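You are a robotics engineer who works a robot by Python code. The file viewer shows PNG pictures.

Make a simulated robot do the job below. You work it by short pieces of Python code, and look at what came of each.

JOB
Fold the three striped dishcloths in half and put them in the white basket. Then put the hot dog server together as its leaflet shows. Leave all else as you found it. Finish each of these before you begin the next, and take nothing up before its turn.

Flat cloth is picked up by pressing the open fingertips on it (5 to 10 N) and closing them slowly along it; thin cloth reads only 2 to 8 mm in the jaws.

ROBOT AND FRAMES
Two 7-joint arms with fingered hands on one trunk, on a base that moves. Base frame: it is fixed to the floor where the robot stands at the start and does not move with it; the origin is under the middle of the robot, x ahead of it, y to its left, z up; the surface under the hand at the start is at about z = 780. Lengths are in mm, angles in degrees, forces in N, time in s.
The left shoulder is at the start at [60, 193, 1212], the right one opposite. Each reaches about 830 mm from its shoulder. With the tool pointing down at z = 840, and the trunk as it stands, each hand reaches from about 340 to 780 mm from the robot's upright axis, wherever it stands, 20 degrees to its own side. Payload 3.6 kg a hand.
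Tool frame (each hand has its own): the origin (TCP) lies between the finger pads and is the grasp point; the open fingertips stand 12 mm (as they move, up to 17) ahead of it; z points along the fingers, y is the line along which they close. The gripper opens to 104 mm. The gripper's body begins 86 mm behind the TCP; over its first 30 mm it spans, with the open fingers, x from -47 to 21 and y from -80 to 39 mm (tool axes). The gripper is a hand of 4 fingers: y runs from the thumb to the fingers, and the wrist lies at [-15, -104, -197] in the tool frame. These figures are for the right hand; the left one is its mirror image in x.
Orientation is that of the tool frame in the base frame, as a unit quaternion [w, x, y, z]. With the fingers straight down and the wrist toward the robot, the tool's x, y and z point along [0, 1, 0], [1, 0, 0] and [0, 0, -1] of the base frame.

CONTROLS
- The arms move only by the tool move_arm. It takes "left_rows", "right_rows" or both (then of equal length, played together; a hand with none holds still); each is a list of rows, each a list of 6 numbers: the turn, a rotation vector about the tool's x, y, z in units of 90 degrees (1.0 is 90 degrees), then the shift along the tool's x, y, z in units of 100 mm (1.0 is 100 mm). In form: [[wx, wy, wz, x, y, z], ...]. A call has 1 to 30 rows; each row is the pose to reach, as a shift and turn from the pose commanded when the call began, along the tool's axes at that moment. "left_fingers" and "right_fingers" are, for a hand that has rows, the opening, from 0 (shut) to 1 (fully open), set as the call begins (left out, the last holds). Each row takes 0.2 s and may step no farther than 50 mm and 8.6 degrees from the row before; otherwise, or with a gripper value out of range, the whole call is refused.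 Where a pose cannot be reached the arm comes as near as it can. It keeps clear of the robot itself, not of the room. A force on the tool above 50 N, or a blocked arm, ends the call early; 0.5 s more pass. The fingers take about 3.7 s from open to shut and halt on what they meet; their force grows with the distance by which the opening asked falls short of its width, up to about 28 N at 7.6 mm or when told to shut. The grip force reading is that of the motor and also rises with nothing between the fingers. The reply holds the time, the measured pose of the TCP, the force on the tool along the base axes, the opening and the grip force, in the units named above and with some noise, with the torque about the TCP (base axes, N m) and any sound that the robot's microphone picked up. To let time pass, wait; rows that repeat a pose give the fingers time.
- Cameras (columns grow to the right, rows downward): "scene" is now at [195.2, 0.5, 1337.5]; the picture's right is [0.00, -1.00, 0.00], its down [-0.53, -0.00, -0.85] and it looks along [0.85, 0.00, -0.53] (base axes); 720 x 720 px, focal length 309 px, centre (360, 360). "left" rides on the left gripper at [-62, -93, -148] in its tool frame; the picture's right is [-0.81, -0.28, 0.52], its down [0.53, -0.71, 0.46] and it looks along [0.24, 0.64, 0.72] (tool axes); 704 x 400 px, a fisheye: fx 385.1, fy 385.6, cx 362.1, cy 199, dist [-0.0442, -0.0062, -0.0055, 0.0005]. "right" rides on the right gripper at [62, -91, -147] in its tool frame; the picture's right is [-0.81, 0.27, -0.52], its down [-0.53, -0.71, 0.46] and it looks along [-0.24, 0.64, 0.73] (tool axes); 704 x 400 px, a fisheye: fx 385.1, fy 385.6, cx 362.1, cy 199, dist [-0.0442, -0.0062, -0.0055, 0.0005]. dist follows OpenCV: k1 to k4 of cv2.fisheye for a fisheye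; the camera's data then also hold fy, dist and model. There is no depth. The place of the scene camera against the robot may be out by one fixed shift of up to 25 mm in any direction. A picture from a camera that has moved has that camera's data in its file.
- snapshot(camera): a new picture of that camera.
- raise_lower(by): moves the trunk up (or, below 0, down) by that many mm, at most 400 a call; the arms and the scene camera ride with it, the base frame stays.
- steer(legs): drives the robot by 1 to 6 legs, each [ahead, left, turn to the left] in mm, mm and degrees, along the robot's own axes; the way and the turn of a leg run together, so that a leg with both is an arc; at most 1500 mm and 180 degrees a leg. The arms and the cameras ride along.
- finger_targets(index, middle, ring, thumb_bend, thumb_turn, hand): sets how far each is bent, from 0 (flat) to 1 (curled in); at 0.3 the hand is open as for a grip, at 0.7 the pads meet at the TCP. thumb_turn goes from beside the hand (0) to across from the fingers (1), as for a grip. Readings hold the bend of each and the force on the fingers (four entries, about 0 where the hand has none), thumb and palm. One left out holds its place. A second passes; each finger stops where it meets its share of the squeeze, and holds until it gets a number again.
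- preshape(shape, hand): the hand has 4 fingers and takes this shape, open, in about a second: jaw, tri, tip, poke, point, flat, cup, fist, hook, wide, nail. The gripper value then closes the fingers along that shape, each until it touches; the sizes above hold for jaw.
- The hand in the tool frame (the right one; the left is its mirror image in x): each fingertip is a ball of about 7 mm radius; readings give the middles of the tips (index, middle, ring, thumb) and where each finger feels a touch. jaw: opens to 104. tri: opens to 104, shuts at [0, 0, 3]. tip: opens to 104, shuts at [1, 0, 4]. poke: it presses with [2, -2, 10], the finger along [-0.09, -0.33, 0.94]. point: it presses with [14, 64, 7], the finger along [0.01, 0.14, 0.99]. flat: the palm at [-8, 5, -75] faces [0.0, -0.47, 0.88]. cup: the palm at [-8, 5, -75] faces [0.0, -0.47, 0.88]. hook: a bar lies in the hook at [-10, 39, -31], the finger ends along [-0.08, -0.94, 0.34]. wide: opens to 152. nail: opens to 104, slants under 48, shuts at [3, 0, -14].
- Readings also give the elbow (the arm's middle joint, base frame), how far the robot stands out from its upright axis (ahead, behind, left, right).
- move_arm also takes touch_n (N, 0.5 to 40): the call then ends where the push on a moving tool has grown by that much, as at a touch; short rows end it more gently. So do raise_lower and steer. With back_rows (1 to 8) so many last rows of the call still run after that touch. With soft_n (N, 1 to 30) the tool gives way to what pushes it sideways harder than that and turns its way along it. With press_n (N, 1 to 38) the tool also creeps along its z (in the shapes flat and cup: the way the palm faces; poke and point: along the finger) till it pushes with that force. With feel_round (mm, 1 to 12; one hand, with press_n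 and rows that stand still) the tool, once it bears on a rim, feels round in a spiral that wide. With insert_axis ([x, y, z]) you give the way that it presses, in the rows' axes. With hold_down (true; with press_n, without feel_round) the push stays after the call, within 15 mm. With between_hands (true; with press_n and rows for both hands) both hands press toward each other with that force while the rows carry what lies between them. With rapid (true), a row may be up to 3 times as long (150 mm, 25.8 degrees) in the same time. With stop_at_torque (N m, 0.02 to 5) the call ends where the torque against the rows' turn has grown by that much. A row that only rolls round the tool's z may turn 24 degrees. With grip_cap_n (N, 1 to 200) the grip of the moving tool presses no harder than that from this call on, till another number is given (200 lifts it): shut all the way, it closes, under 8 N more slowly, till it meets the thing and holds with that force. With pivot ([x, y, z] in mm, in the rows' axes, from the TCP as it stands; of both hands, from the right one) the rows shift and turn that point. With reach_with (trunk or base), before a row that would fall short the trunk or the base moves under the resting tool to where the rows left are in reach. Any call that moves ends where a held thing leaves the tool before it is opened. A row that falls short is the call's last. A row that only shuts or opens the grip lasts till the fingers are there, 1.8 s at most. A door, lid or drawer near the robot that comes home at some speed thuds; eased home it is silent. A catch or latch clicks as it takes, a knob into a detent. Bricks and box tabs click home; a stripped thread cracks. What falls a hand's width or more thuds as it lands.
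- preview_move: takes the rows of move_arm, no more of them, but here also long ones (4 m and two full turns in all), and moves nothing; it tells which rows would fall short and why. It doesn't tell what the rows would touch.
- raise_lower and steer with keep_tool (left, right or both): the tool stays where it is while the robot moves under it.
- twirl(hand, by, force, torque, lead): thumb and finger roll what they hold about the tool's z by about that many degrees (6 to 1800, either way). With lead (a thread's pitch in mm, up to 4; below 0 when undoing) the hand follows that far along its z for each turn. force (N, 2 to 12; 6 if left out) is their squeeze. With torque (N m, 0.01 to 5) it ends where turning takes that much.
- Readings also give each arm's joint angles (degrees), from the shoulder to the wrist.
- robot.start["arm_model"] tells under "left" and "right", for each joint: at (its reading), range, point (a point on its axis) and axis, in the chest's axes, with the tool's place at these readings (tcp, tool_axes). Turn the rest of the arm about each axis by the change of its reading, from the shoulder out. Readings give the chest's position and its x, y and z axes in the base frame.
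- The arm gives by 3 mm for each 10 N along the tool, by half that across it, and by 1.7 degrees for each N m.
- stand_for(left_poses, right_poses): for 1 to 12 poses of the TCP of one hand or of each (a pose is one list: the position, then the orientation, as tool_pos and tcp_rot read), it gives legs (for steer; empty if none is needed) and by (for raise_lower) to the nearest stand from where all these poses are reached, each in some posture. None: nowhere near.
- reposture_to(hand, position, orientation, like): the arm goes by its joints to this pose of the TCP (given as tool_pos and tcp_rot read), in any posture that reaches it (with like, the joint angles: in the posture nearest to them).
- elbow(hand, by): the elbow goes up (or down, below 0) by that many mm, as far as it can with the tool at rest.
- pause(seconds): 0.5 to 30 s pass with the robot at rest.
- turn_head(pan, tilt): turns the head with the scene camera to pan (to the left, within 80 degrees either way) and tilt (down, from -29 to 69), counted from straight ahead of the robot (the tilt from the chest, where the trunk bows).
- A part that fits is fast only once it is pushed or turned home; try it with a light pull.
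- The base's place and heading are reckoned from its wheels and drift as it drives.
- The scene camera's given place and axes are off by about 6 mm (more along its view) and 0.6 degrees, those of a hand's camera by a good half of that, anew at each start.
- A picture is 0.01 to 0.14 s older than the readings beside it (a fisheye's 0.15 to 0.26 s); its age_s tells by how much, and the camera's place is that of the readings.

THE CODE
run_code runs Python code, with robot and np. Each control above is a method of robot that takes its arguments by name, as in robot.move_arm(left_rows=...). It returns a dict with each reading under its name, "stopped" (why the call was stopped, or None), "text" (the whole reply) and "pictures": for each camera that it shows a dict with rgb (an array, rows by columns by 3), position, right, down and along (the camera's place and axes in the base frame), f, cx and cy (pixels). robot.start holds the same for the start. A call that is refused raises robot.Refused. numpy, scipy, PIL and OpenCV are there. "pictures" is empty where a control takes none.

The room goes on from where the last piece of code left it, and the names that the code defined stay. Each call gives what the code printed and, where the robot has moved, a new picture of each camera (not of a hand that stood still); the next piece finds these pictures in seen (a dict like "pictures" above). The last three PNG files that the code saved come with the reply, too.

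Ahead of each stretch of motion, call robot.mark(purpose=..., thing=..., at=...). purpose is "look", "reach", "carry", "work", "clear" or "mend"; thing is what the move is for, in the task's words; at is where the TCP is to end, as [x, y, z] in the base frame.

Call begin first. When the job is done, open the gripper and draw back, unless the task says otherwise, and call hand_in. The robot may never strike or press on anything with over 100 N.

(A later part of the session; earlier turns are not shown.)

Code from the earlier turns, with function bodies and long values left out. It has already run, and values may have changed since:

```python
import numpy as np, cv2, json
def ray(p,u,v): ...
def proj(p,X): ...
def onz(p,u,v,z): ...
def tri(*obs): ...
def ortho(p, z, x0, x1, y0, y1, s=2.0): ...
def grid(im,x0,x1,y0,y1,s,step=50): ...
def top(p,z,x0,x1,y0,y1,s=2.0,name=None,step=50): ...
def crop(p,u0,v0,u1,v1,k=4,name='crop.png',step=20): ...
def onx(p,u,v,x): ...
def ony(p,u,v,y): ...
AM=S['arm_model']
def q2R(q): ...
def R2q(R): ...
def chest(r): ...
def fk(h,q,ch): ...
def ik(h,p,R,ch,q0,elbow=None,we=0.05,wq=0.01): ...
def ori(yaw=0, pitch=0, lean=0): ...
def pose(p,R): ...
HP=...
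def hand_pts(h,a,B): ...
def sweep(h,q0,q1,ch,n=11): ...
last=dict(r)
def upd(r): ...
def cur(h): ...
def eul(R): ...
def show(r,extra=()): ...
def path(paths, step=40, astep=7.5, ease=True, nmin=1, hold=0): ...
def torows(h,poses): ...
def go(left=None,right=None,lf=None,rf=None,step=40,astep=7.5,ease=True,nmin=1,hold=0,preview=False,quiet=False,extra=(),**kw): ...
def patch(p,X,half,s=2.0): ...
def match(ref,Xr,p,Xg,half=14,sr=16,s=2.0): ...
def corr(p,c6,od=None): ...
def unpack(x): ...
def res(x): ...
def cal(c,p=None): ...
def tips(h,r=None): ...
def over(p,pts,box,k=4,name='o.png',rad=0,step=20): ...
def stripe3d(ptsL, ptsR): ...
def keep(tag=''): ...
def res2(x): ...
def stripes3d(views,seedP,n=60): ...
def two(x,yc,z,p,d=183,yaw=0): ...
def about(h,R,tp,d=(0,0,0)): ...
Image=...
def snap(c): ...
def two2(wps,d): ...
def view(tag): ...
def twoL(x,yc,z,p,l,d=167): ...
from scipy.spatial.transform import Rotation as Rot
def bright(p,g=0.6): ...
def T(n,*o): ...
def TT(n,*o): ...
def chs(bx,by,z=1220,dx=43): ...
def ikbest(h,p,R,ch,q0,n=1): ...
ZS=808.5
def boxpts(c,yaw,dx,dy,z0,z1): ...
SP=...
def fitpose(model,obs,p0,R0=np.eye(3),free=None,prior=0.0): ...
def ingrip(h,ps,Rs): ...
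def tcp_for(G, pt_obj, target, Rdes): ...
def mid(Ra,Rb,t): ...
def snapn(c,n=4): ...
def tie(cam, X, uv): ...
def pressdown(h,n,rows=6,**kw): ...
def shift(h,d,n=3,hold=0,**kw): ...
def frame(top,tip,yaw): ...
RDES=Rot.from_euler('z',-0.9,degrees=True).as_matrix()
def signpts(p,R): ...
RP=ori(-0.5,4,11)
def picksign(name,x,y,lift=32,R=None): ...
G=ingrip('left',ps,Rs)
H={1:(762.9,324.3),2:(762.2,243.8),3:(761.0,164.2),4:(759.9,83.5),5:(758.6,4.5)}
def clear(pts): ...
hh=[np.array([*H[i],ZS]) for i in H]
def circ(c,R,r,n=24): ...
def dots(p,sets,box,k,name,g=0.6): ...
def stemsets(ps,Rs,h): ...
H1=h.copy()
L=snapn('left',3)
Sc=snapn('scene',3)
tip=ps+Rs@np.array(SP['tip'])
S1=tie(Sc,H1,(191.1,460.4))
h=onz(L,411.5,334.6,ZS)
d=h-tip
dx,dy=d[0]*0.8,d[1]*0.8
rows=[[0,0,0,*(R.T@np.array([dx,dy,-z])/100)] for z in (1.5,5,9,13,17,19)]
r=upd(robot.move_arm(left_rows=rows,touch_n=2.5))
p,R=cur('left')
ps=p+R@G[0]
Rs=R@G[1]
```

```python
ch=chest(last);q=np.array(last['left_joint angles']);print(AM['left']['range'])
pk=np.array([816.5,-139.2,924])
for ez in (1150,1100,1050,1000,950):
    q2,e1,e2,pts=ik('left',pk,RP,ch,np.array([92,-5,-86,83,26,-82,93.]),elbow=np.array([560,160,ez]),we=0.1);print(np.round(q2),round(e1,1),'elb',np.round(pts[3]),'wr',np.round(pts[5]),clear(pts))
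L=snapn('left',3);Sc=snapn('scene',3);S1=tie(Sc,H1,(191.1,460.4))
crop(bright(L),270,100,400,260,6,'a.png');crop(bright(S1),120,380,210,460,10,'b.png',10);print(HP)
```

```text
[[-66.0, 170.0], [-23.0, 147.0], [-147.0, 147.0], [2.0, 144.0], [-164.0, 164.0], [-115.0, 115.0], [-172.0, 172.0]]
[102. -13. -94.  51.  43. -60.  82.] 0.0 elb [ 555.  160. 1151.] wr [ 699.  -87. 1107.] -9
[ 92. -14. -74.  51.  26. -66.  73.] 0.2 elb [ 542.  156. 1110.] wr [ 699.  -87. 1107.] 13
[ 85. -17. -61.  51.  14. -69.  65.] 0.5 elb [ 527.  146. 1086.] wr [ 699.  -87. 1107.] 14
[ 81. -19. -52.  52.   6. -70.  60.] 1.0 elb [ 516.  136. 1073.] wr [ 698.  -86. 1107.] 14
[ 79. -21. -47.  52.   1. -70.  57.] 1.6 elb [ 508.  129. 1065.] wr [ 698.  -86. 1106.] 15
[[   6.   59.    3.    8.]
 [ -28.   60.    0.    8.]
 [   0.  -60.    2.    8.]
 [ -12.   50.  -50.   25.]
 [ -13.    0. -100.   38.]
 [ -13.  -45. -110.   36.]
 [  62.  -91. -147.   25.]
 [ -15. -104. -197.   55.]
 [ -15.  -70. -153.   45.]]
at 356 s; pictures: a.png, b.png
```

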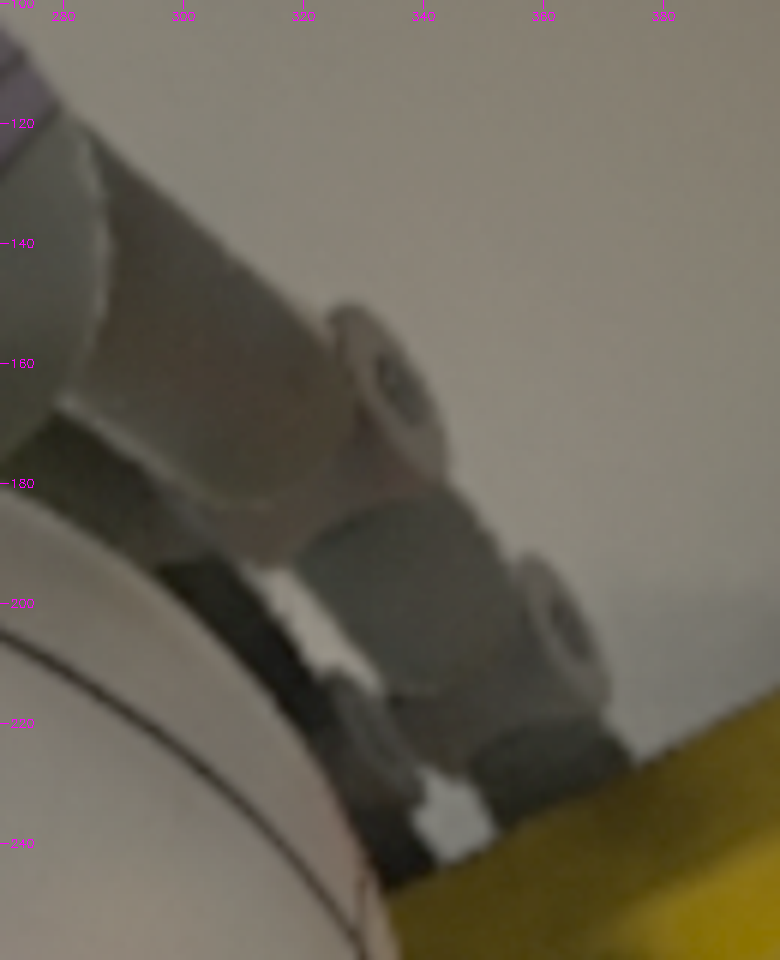

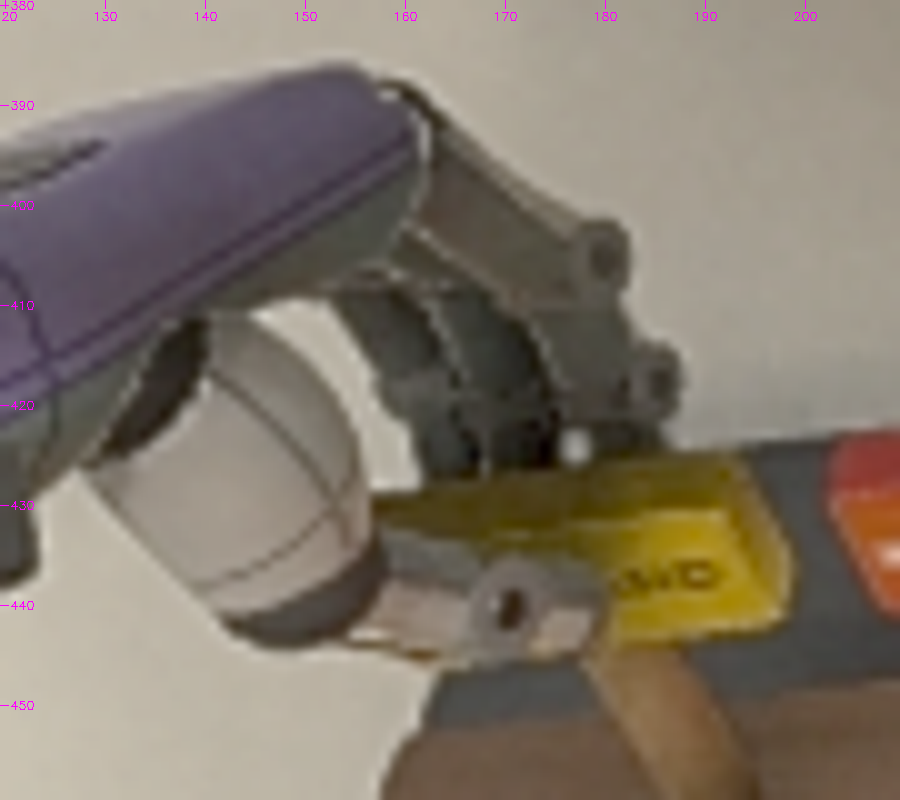

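```python
p,R=cur('left')
for n,a,b in (('pip',(335,163),(180,405)),('dip',(364,204),(185,417.3)),('thumb ip',(377.5,288),(170.5,440.3))):
    X=T(n,(L,*a),(S1,*b));print('  tool',R.T@(X-p),'base rel',X-p)
def sim(h,wp,q=None,n=6):
    ch=chest(last);q=np.array(last[h+'_joint angles']) if q is None else np.array(q,float);p0,R0=cur(h)
    for p1,R1 in wp:
        for t in np.linspace(0,1,n+1)[1:]:
            q,e1,e2,pts=ik(h,p0*(1-t)+np.array(p1)*t,mid(R0,R1,t),ch,q)
        print(np.round(p1),np.round(q),round(e1,1),round(e2,1),'elb',np.round(pts[3]),'wr',np.round(pts[5]),'clr',clear(pts));p0,R0=np.array(p1,float),R1
    return q
wpk=[((756,321,922),R),((755,230,925),RP),((775,40,915),RP),((812,-70,893),RP),((816.5,-139,887),RP),((816.5,-139,910),RP)]
sim('left',wpk);
q2,e1,e2,pts=ik('left',p,R,chest(last),np.array(last['left_joint angles']),elbow=np.array([400,500,1040]),we=0.1);sim('left',wpk,q2);
```

```text
pip [794.1 309.1 927.8] [0.2 0.2]
  tool [-15.9  39.  -30.7] base rel [ 34.7 -12.   36.9]
dip [785.3 306.6 904.6] [0.4 0.4]
  tool [-14.4  28.2  -8.2] base rel [ 25.9 -14.5  13.7]
thumb ip [737.2 315.9 906.9] [0.8 0.8]
  tool [-10.5 -20.1 -16.2] base rel [-22.2  -5.2  16. ]
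[756 321 922] [ 91.  68. -82. 106.  55. -39.  50.] 0.0 0.0 elb [ 401.  540. 1161.] wr [ 638.  386. 1101.] clr 16
[755 230 925] [ 91.  56. -81. 111.  41. -56.  71.] 0.0 0.0 elb [ 452.  502. 1139.] wr [ 638.  282. 1108.] clr 11
[775  40 915] [ 92.  24. -83.  97.  32. -70.  83.] 0.0 0.0 elb [ 544.  358. 1106.] wr [ 658.   92. 1098.] clr 21
[812 -70 893] [ 93.   1. -84.  68.  31. -64.  80.] 0.0 0.0 elb [ 557.  235. 1102.] wr [ 695.  -18. 1076.] clr 31
[ 816. -139.  887.] [ 93. -15. -84.  46.  32. -59.  78.] 0.0 0.0 elb [ 540.  151. 1111.] wr [ 699.  -87. 1070.] clr 31
[ 816. -139.  910.] [ 95. -14. -83.  50.  33. -62.  77.] 0.0 0.0 elb [ 546.  157. 1121.] wr [ 699.  -87. 1093.] clr 15
[756 321 922] [ 52.  55. -28. 106.  51. -59.  31.] 0.0 0.0 elb [ 380.  507. 1055.] wr [ 638.  386. 1101.] clr 20
[755 230 925] [ 58.  42. -35. 111.  34. -74.  47.] 0.0 0.0 elb [ 422.  455. 1023.] wr [ 638.  282. 1108.] clr 13
[775  40 915] [ 68.  13. -50.  97.  15. -82.  57.] 0.0 0.0 elb [ 492.  309. 1002.] wr [ 658.   92. 1098.] clr 23
[812 -70 893] [ 75.  -6. -54.  68.   9. -72.  59.] 0.0 0.0 elb [ 514.  204. 1032.] wr [ 695.  -18. 1076.] clr 45
[ 816. -139.  887.] [ 80. -19. -55.  46.   7. -64.  62.] 0.0 0.0 elb [ 512.  134. 1068.] wr [ 699.  -87. 1070.] clr 51
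[ 816. -139.  910.] [ 82. -19. -55.  50.   8. -67.  62.] 0.0 0.0 elb [ 516.  136. 1073.] wr [ 699.  -87. 1093.] clr 28
at 356 s; pictures: none, as the robot has not moved
```

```python
robot.mark(purpose='clear',thing='MUSTARD sign',at=[759,321,924])
shift('left',(0,0,0),1,1,left_fingers=0.27)
p,R=cur('left')
robot.mark(purpose='reach',thing='KRAUT sign',at=[812,-68,904])
r=go(left=[(p+[0,0,18],R),(p+[-1,-4,33],R),((755,230,925),RP),((775,40,916),RP),((812,-68,904),RP)],step=40)
L=snapn('left',4);Sc=snapn('scene',3);Rr=snapn('right',4)
Image.fromarray(bright(Rr)['rgb']).save('b.png')
```

```text
t 357.4 None pos [759.5, 321.3, 890.8] F [0.0, 0.1, 0.3] M [0.0, 0.02, -0.01] w 28.3 ff [0.1, 0.1, 0.0, 0.1, 0.1, 0.1] {'left_mean force': [0.08, 0.0, 0.43]}
t 360.6 stopped None | base [207.4, 69.1, -0.4] chest [245.1, 69.4, 1221.0] out [660.0, 260.0, 260.0, 430.0]
  left [810.8, -68.6, 905.1] ypl [-0.4  3.8 11. ] F [-0.2, 0.1, 0.3] w 28.6 g 0.0 elb [560.0, 239.0, 1108.0] q [94, 2, -84, 70, 32, -66, 80]
  right [557.3, -306.6, 952.2] ypl [-0.  27.9  7.8] F [0.1, -0.1, -0.4] w 25.8 g 0.1 elb [96.0, -279.0, 997.0] q [-18, 27, 41, 142, 44, -45, -5]
  * left joints allow a turn about the tool's z of [50.0, -50.0]
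at 361 s; pictures: scene, left, b.png
```

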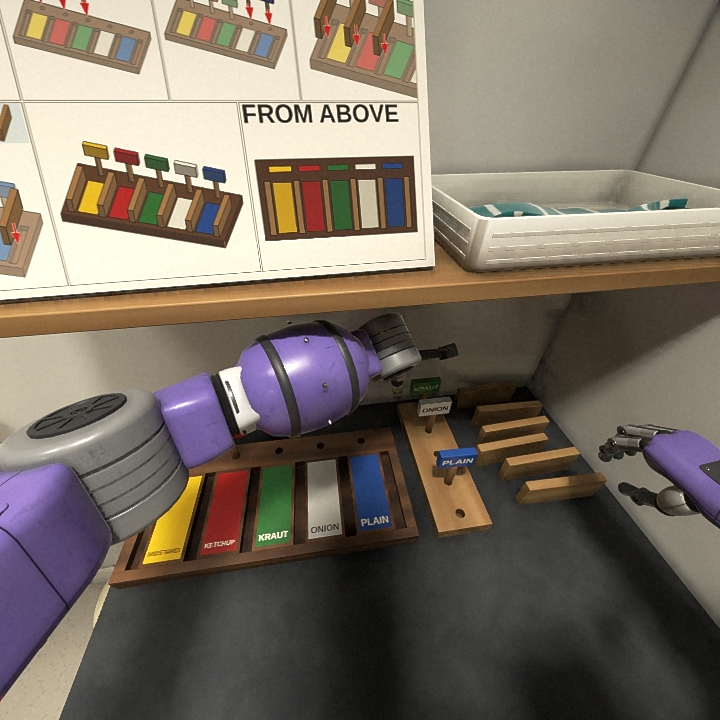

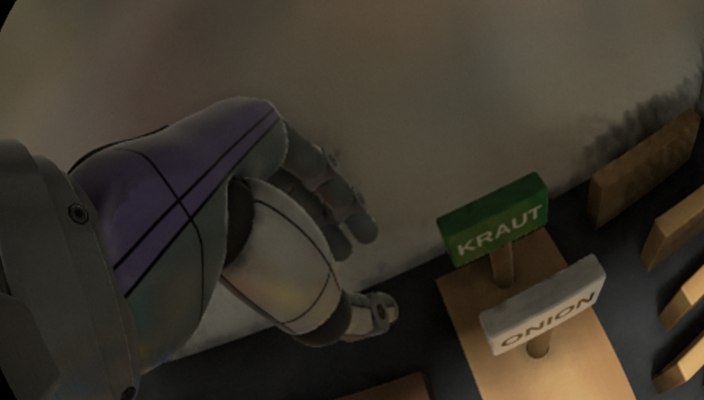

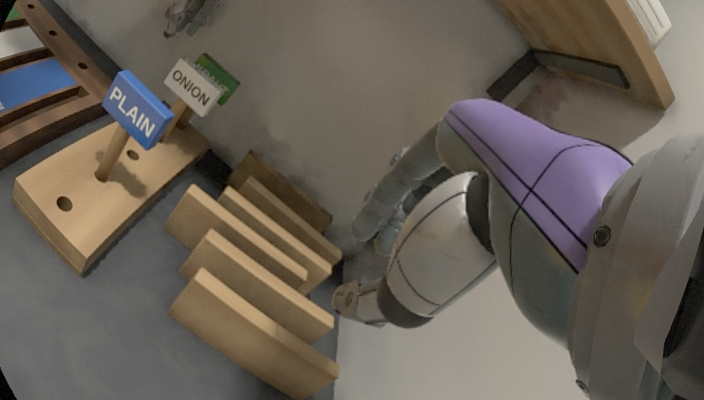

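```python
pk=np.array([818.2,-136.4,897]);po=np.array([763.2,-135.8,897])
over(bright(L),signpts(pk,np.eye(3))+signpts(po,np.eye(3)),(425,160,620,370),5,'a.png');
over(bright(Rr),signpts(pk,np.eye(3))+signpts(po,np.eye(3)),(150,0,260,130),8,'b.png');
```

```text
at 361 s; pictures: a.png, b.png
```

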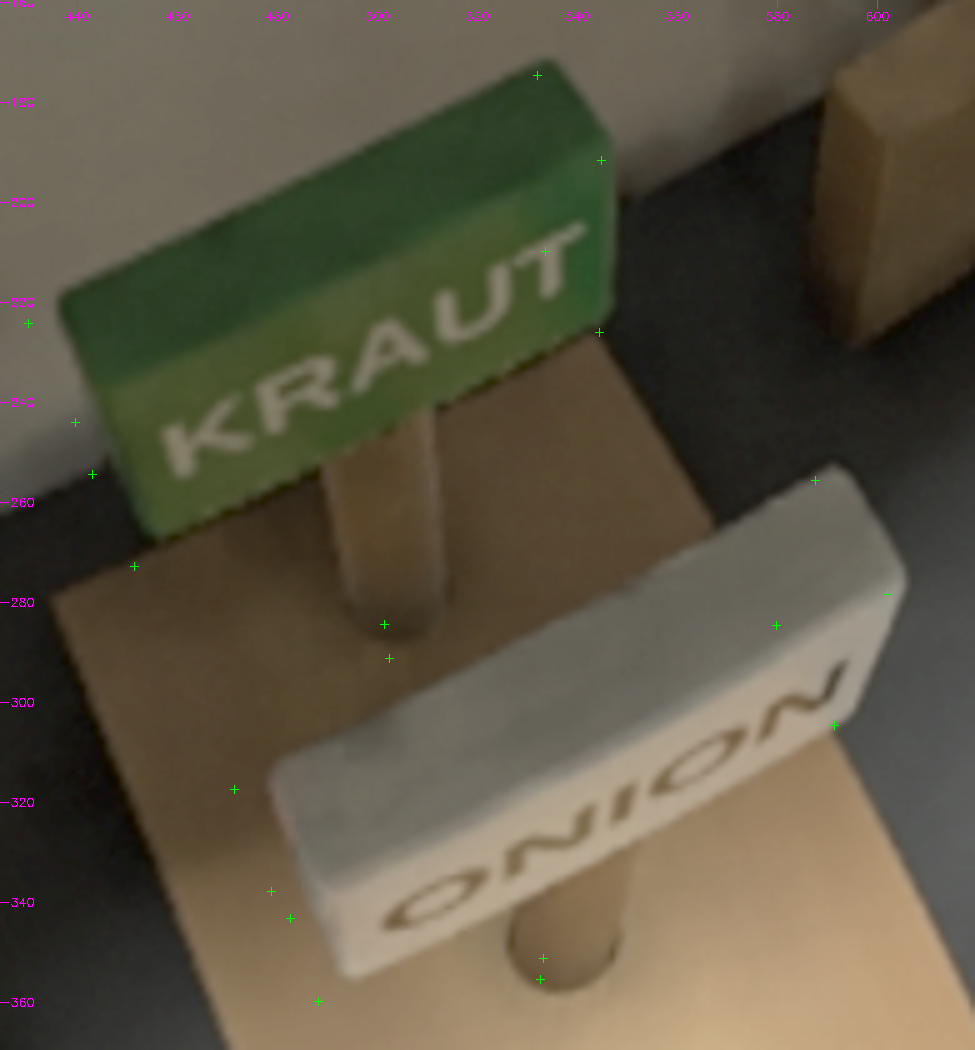

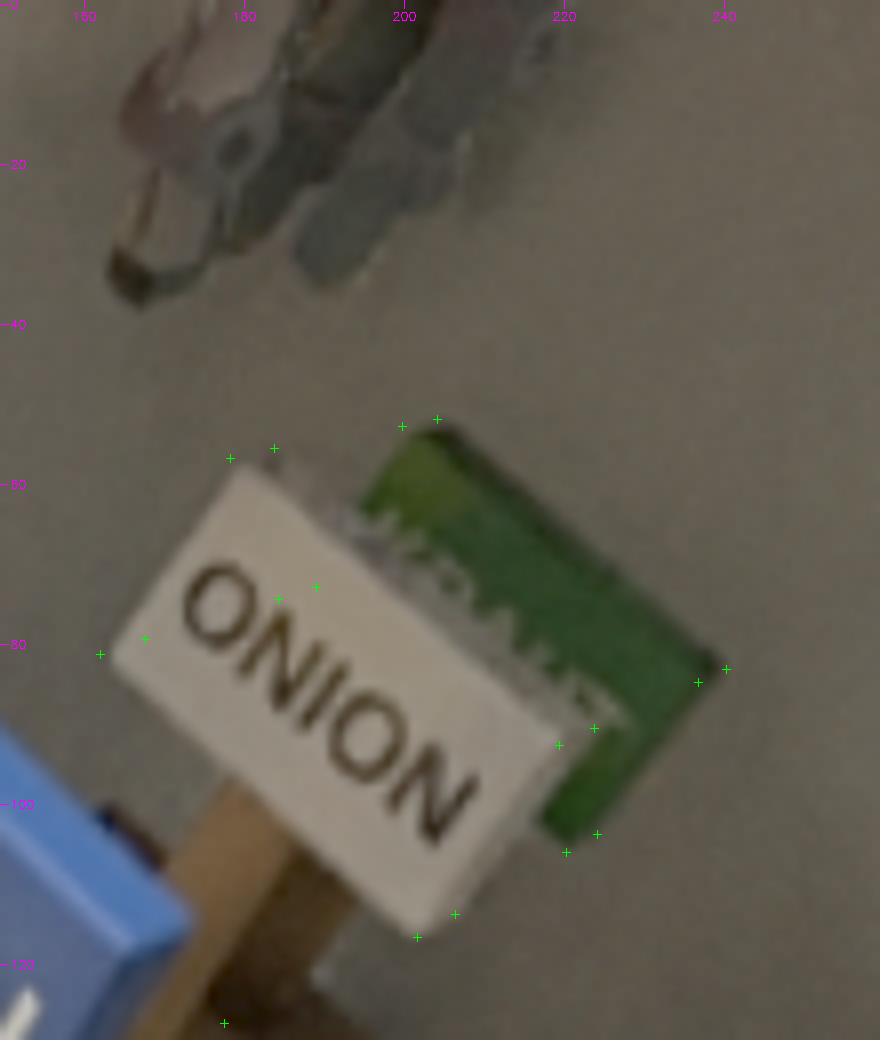

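```python
pk,Rk,_=fitpose(SP,[(L,'tbl',435.5,218.5),(L,'tfl',445,237),(L,'bfl',455.5,268.5),(L,'tbr',534.5,170.5),(L,'tfr',547.5,188),(L,'bfr',547,222),(L,'hole',503.5,279),(Rr,'tfl',201,53.5),(Rr,'tbr',239.5,83),(Rr,'bfr',220,105.5)],pk)
po,Ro,_=fitpose(SP,[(L,'tbl',478,313),(L,'tfl',489.5,339),(L,'bfl',495,355.5),(L,'tbr',592,251.5),(L,'tfr',606.5,275.5),(L,'bfr',594.5,302.5),(L,'hole',537,347.5),(Rr,'tfl',179,57),(Rr,'bfl',162.5,81.5),(Rr,'bfr',201.5,117),(Rr,'tfr',219.5,92.5)],po)
print(pk+Rk@[0,0,-11])
sim('left',[((817,-140,898),RP),((817,-141,886),RP),((817,-141,908),RP)]);
```

```text
pos [ 819.8 -139.3  896.9] yaw,pitch,roll [-0.3 -0.6  0.2] extra [] res [-1.2, 0.6, -1.3, 1.8, -0.9, -0.8, 0.7, 0.1, 0.5, -0.4, -0.1, -0.1, -0.4, 0.9, 1.1, 0.7, 3.0, 1.7, 2.5, 1.9]
pos [ 763.3 -138.6  897.3] yaw,pitch,roll [-0.4 -0.4  0. ] extra [] res [-1.0, 0.6, -1.3, 0.5, -2.1, 0.9, 0.7, 0.9, 0.3, -0.4, 1.0, -0.9, -0.5, 0.6, 1.4, 1.1, 1.7, 1.1, 2.3, 1.2, 2.0, 1.8]
[ 819.9 -139.3  885.9]
[ 817 -140  898] [ 94. -15. -84.  47.  32. -60.  77.] 0.0 0.0 elb [ 543.  153. 1117.] wr [ 700.  -88. 1081.] clr 23
[ 817 -141  886] [ 93. -15. -85.  45.  32. -58.  77.] 0.0 0.0 elb [ 539.  148. 1112.] wr [ 700.  -89. 1069.] clr 31
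[ 817 -141  908] [ 95. -14. -83.  48.  33. -61.  77.] 0.0 0.0 elb [ 545.  154. 1121.] wr [ 700.  -89. 1091.] clr 15
at 361 s; pictures: none, as the robot has not moved
```

```python
robot.mark(purpose='reach',thing='KRAUT sign',at=[818,-141.5,886])
r=upd(robot.elbow(hand='left',by=-60));print(r['left_elbow'],r['left_tool_pos'],r['left_joint angles'])
r=go(left=[((817.5,-92,903),RP),((818,-134,896),RP),((818,-141.5,886),RP)],step=22)
print(r['left_finger forces'])
L=snapn('left',3)
over(bright(L),signpts(pk,Rk),(300,160,480,370),5,'a.png');
```

```text
[529.0, 219.0, 1050.0] [810.7, -68.2, 904.6] [79.7, -2.7, -61.0, 69.7, 16.2, -72.2, 64.4]
t 363.3 stopped None | base [207.4, 69.1, -0.4] chest [245.0, 69.5, 1221.2] out [670.0, 260.0, 260.0, 430.0]
  left [817.9, -141.2, 885.7] ypl [-0.6  4.1 11.2] F [0.1, -0.1, 0.4] w 28.6 g 0.1 elb [533.0, 146.0, 1100.0] q [90, -16, -77, 45, 26, -60, 74]
  right [557.2, -306.6, 952.0] ypl [-0.1 27.7  7.8] F [0.0, 0.0, -0.2] w 25.8 g 0.2 elb [96.0, -279.0, 997.0] q [-18, 27, 41, 142, 44, -45, -5]
  * left joints allow a turn about the tool's z of [50.0, -10.0]
[0.0, 0.1, 0.0, 0.0, 0.0, 0.1]
at 363 s; pictures: scene, left, a.png
```

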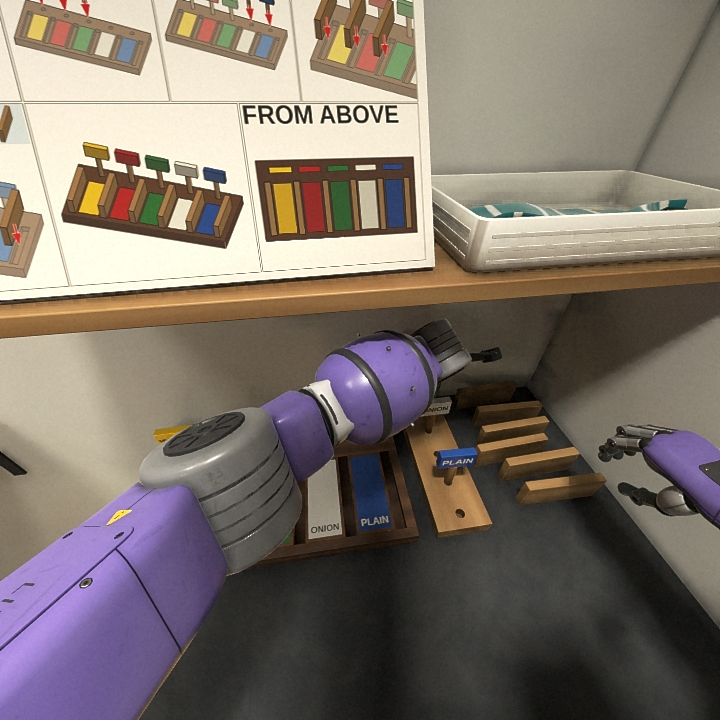

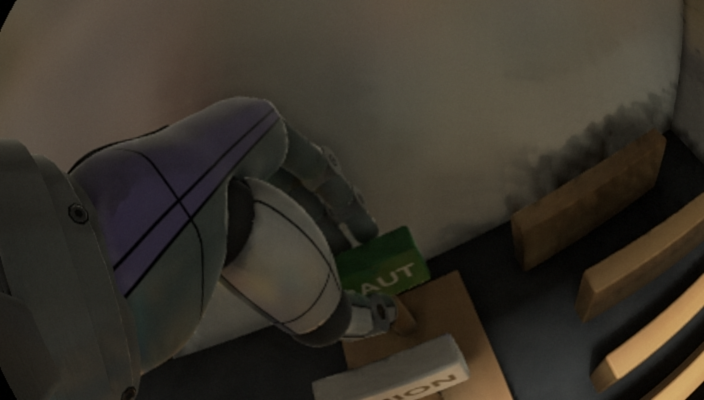

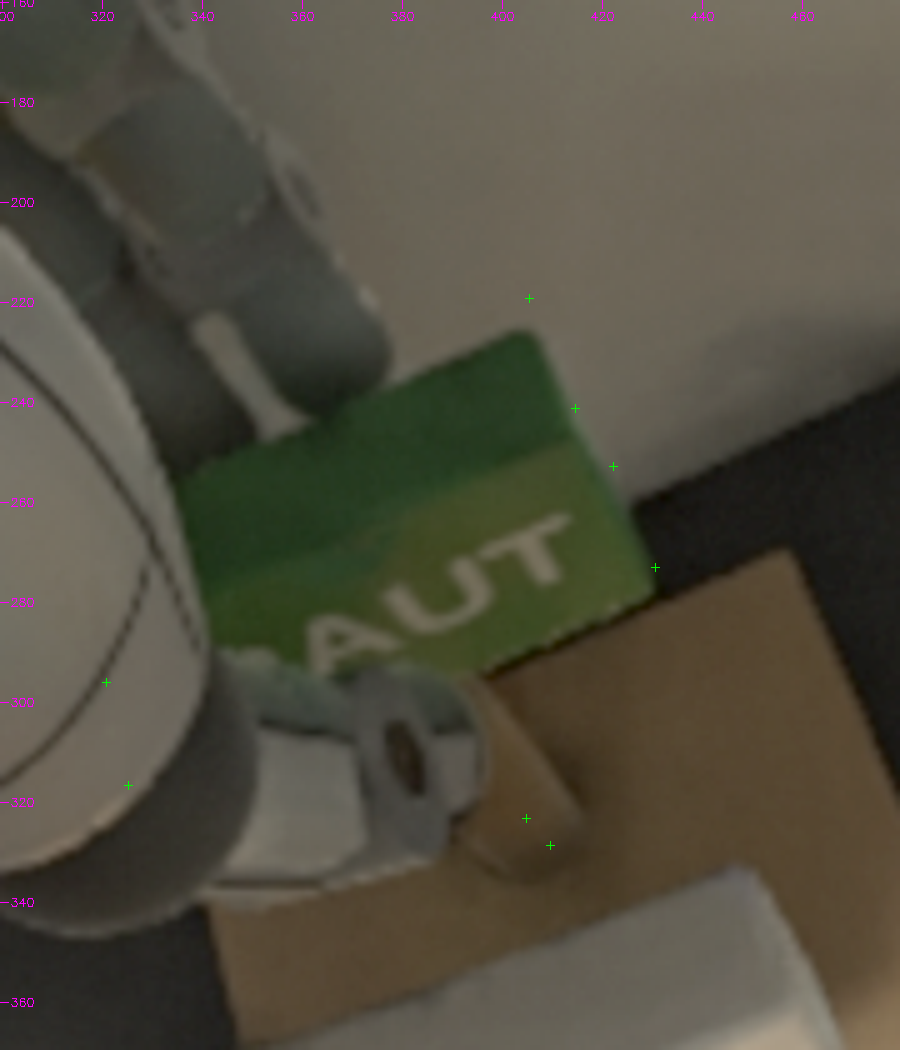

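```python
shift('left',(-3,0,0),1)
r=upd(robot.finger_targets(index=0.8,middle=0.8,thumb_bend=0.8,hand='left'));print(r['left_force'],r['left_finger forces'],r.get('left_touch'))
assert r['left_finger forces'][4]>5
robot.mark(purpose='carry',thing='KRAUT sign',at=[815,-141,910])
r=shift('left',(0,0,24),3);print(r['left_elbow'])
L=snapn('left',4);Rr=snapn('right',4)
p,R=cur('left');ps=p+R@G[0];Rs=R@G[1]
over(bright(L),signpts(ps,Rs),(330,190,460,360),6,'a.png')
over(bright(Rr),signpts(ps,Rs),(160,10,260,130),8,'b.png');
```

```text
t 363.7 None pos [814.5, -141.4, 886.3] F [-0.1, -0.1, 0.2] M [0.03, -0.01, 0.02] w 28.6 ff [0.0, 0.0, 0.0, 0.0, 0.0, 0.1] {}
[-0.1, 0.0, 0.4] [6.6, 5.1, 0.0, 0.0, 11.7, 0.0] [[-7.9, 11.3, 2.5], [10.4, 8.8, 1.5], None, [-1.7, -3.4, 1.7]]
t 366.0 None pos [815.0, -141.6, 909.7] F [-0.1, -0.6, -0.3] M [0.07, -0.02, 0.05] w 10.1 ff [6.6, 5.1, 0.0, 0.0, 11.7, 0.0] {'left_touch': [[-7.1, 10.6, 1.9], [10.1, 9.3, 0.8], None, [-1.8, -4.3, 2.2]]}
[546.0, 156.0, 1122.0]
at 366 s; pictures: scene, left, a.png, b.png
```

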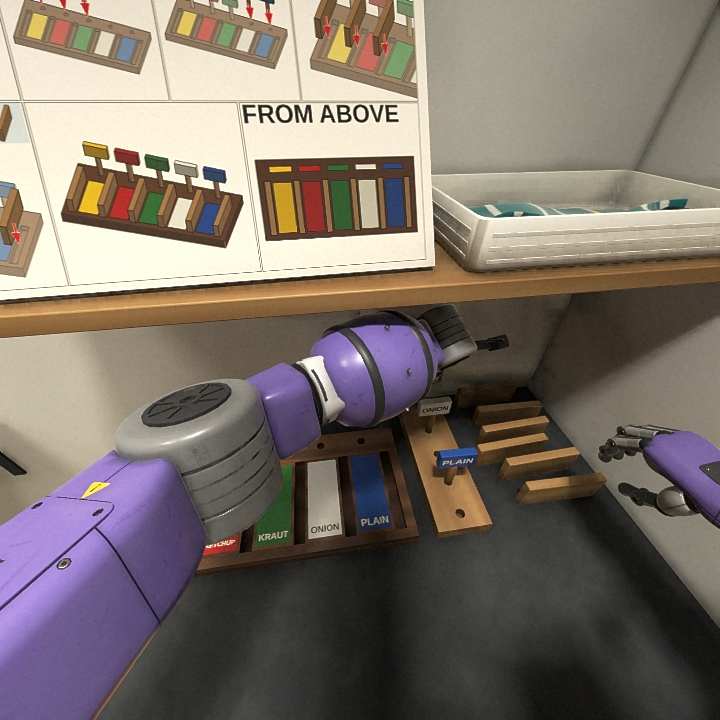

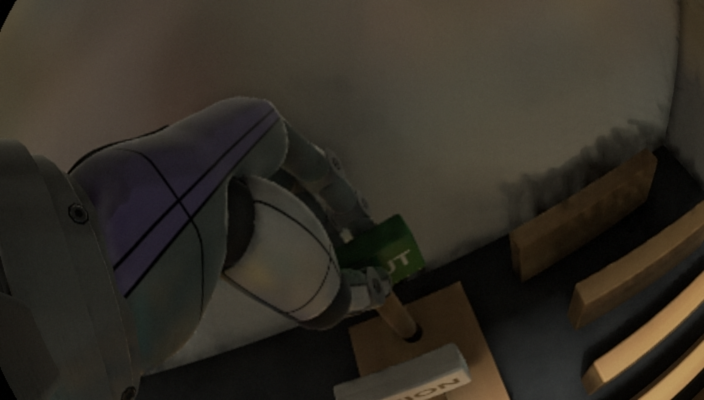

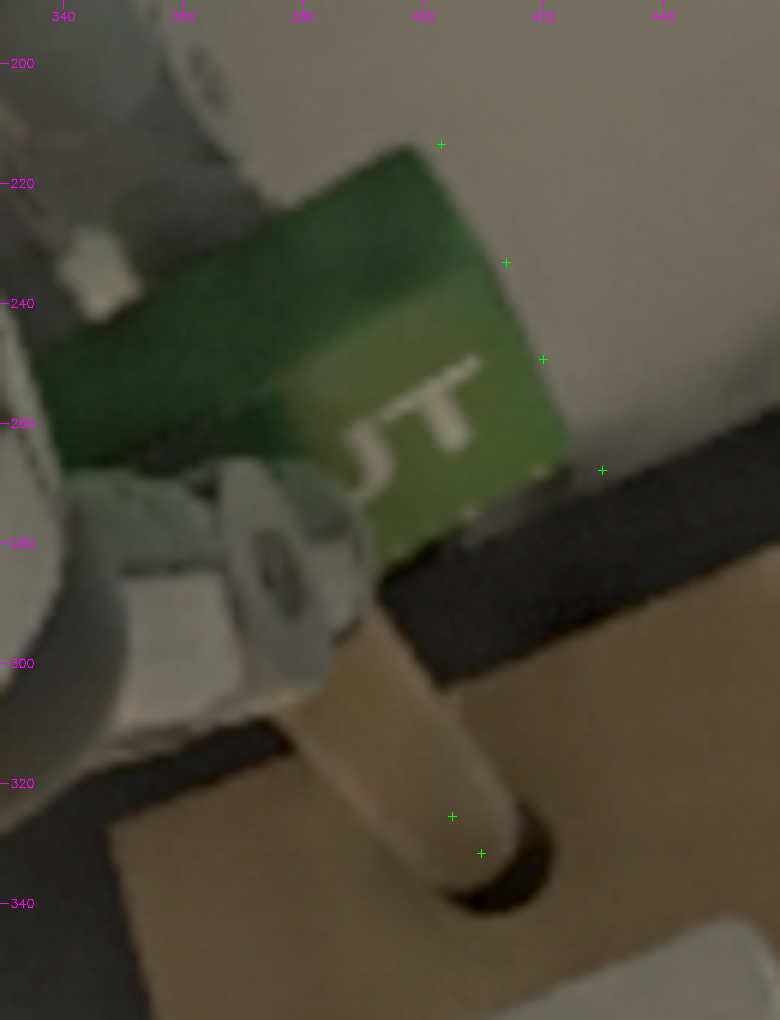

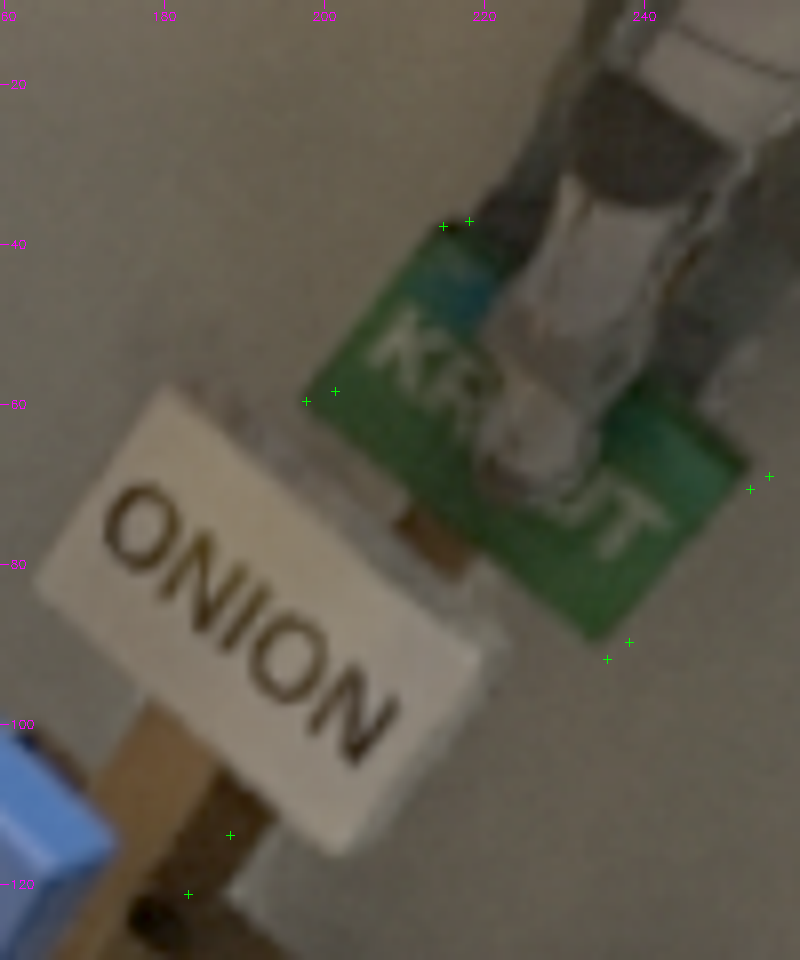

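```python
obs=[(L,'tfr',410,233),(L,'tbr',398,213),(L,'bfr',425.5,267),(L,'tip',406,329.5),(Rr,'tbr',253.5,68),(Rr,'bfr',234,90),(Rr,'bfl',197.5,59.5),(Rr,'tfl',215,37.5)]
ps,Rs,_=fitpose(SP,obs,ps)
G=ingrip('left',ps,Rs);print(G[0],ps+Rs@SP['tip'])
pt,Rt=tcp_for(G,SP['tip'],(*H[3],ZS+10),RDES);print(pt,eul(Rt))
wp=[((815,-100,910),RP),((808,-50,912),RP),((780,70,914),mid(RP,Rt,.6)),(pt,Rt)]
sim('left',wp);
assert np.abs(eul(Rt)-eul(RP)).max()<8
robot.mark(purpose='carry',thing='KRAUT sign',at=list(np.round(pt)))
r=go(left=wp,step=35,extra=('finger forces',))
L=snapn('left',4);Sc=snapn('scene',4)
p,R=cur('left');ps=p+R@G[0];Rs=R@G[1];tip=ps+Rs@np.array(SP['tip']);print(tip)
S1=tie(Sc,hh[2],(278.3,449.8))
dots(L,stemsets(ps,Rs,hh[2]),(370,285,440,355),12,'a.png')
dots(S1,stemsets(ps,Rs,hh[2]),(250,415,300,465),16,'b.png');print(proj(L,tip),proj(L,hh[2]),proj(S1,tip))
```

```text
pos [ 820.1 -138.5  920.7] yaw,pitch,roll [4.7 0.7 1.1] extra [] res [-0.6, -0.2, 0.6, 0.3, -0.0, -0.2, -0.1, 0.1, 1.1, 0.2, 0.5, 1.0, -0.5, -0.6, -1.0, -0.3]
[  1.    5.9 -11. ] [ 818.7 -136.6  815.7]
[755.7 161.4 912.5] [-6.3  4.9 12.2]
[ 815 -100  910] [ 95.  -5. -84.  62.  33. -65.  79.] 0.0 0.0 elb [ 558.  204. 1115.] wr [ 698.  -48. 1093.] clr 17
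[808 -50 912] [ 95.   6. -84.  75.  33. -67.  81.] 0.0 0.0 elb [ 562.  261. 1111.] wr [ 691.    2. 1095.] clr 18
[780  70 914] [ 93.  30. -83.  99.  35. -64.  78.] 0.0 0.0 elb [ 533.  389. 1111.] wr [ 664.  131. 1095.] clr 21
[756. 161. 913.] [ 91.  47. -83. 109.  38. -56.  73.] 0.0 0.0 elb [ 483.  469. 1124.] wr [ 642.  229. 1093.] clr 25
t 368.5 stopped None | base [207.4, 69.1, -0.4] chest [244.8, 69.3, 1221.6] out [610.0, 260.0, 470.0, 430.0]
  left [756.0, 161.8, 914.5] ypl [-6.3  4.7 12.2] F [0.2, -0.1, -0.6] w 10.1 g 12.1 elb [485.0, 469.0, 1131.0] q [92, 47, -85, 109, 38, -55, 73]
      finger forces [6.6, 5.1, 0.0, 0.1, 11.7, 0.0]
  right [557.1, -306.7, 952.1] ypl [-0.  27.8  7.8] F [0.2, 0.0, -0.6] w 25.8 g 0.1 elb [96.0, -279.0, 997.0] q [-18, 27, 41, 142, 44, -45, -5]
      finger forces [0.1, 0.0, 0.0, 0.0, 0.1, 0.1]
  * left_touch [[-7.4, 11.4, 2.0], [10.3, 9.0, 0.8], None, [-2.2, -4.0, 1.6]]
  * left joints allow a turn about the tool's z of [30.0, -130.0]
[760.9 164.7 820.5]
[406.1 330. ] [411. 335.] [277.  446.3]
at 368 s; pictures: scene, left, a.png, b.png
```

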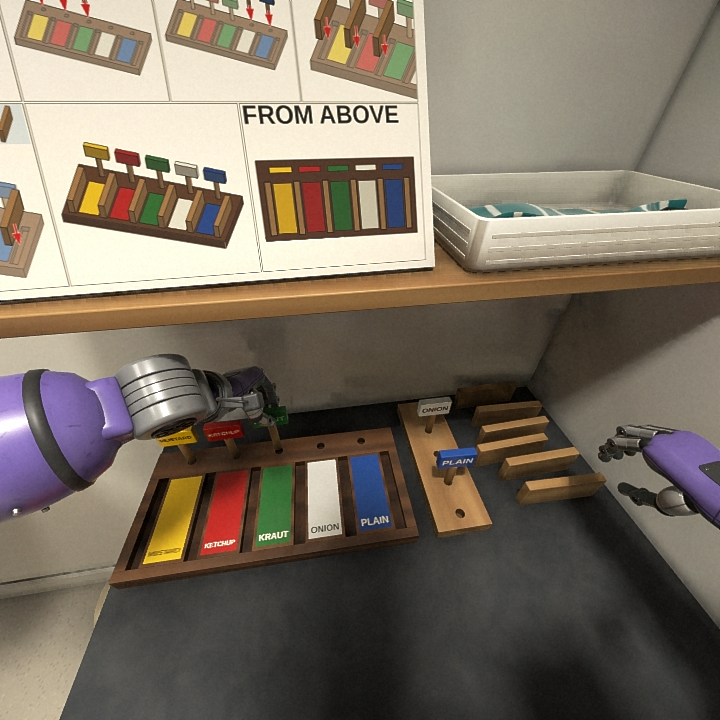

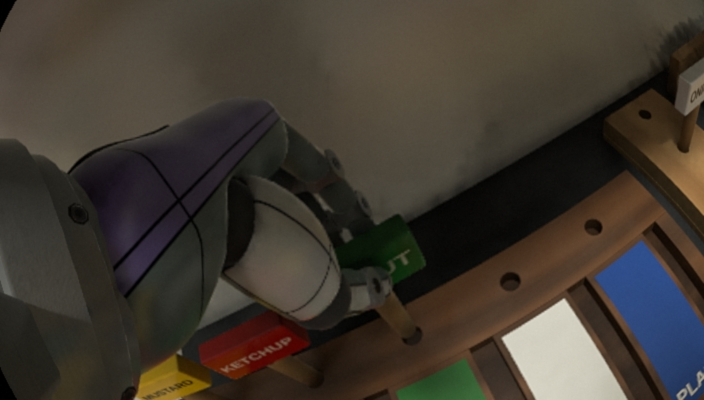

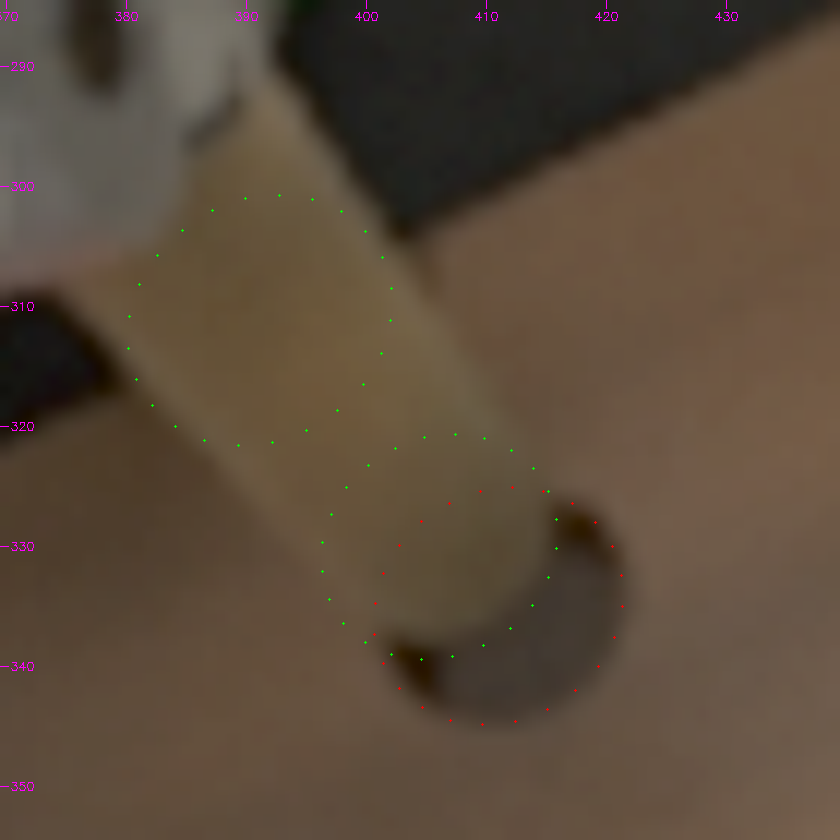

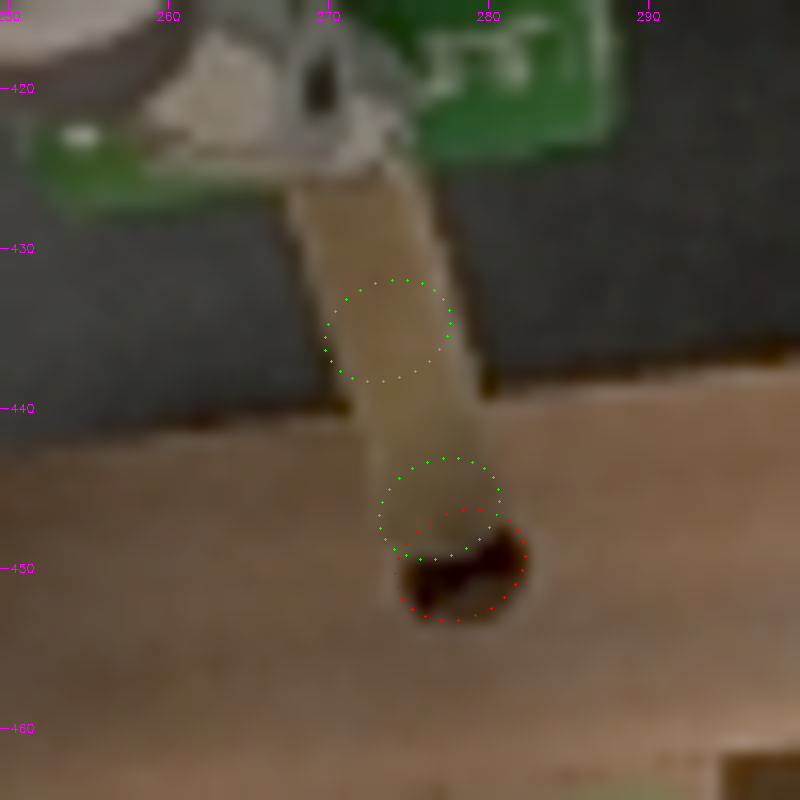

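```python
def seat(dx,dy,depth,h='left',tn=2.5):
    p,R=cur(h);zs=[2]+list(np.arange(6,depth,4.5))+[depth]
    rows=[[0,0,0,*(R.T@np.array([dx,dy,-z])/100)] for z in zs]
    r=upd(robot.move_arm(**{h+'_rows':rows},touch_n=tn));print(r['stopped'],r[h+'_tool_pos'],r[h+'_force'],r[h+'_moment'],r[h+'_finger forces'],r.get('sound'))
    return r
robot.mark(purpose='carry',thing='KRAUT sign',at=[755.5,161,890])
seat(-0.5,-0.7,27)
p,R=cur('left');ps=p+R@G[0];Rs=R@G[1];print(ps+Rs@np.array(SP['tip']),Rot.from_matrix(Rs).as_euler('ZYX',degrees=True))
```

```text
stopped in row 7 (left hand): the force on the tool changed by as much as was asked; the commanded pose now lies on the row's line, as far along as the tool got [755.4, 160.3, 890.7] [0.1, -0.8, 0.6] [0.08, -0.01, 0.05] [6.7, 5.3, 0.0, 0.0, 12.2, 0.0] None
[760.3 163.5 796.7] [-0.9  0.2  0.2]
at 371 s; pictures: scene, left
```

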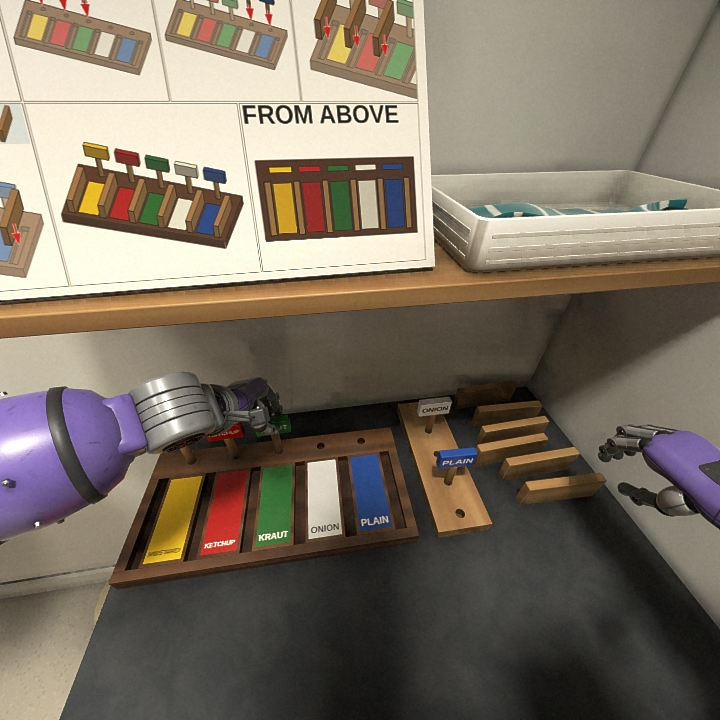

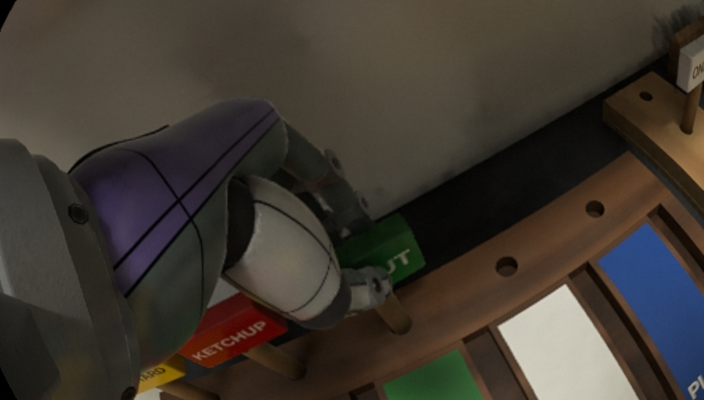

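```python
robot.mark(purpose='clear',thing='KRAUT sign',at=[755,160,920])
shift('left',(0,0,0),1,1,left_fingers=0.27)
p,R=cur('left')
robot.mark(purpose='reach',thing='ONION sign',at=[760.5,-138.8,886])
r=go(left=[(p+[0,0,17],R),(p+[0,-5,29],R),((758,40,919),RP),((760.5,-110,915),RP),((760.5,-138.8,908),RP)],step=40)
L=snapn('left',3)
over(bright(L),signpts(po+[-1.5,2,0],Ro),(300,180,480,390),5,'a.png');
```

```text
t 371.4 None pos [755.4, 160.6, 890.2] F [0.4, -0.6, -0.2] M [0.06, 0.03, 0.03] w 23.0 ff [0.0, 0.0, 0.1, 0.0, 0.0, 0.1] {'left_mean force': [0.31, -0.47, 0.77]}
t 374.1 stopped None | base [207.4, 69.1, -0.4] chest [245.0, 69.4, 1221.2] out [620.0, 260.0, 260.0, 430.0]
  left [760.4, -138.6, 908.7] ypl [-0.6  4.1 11.1] F [0.1, -0.2, -0.2] w 26.0 g 0.1 elb [551.0, 188.0, 1108.0] q [94, -8, -86, 69, 29, -72, 87]
  right [557.3, -306.6, 952.3] ypl [-0.  27.9  7.8] F [0.1, 0.0, -0.3] w 25.8 g 0.1 elb [96.0, -279.0, 997.0] q [-18, 27, 41, 142, 44, -45, -5]
  * left joints allow a turn about the tool's z of [60.0, -30.0]
at 374 s; pictures: scene, left, a.png
```

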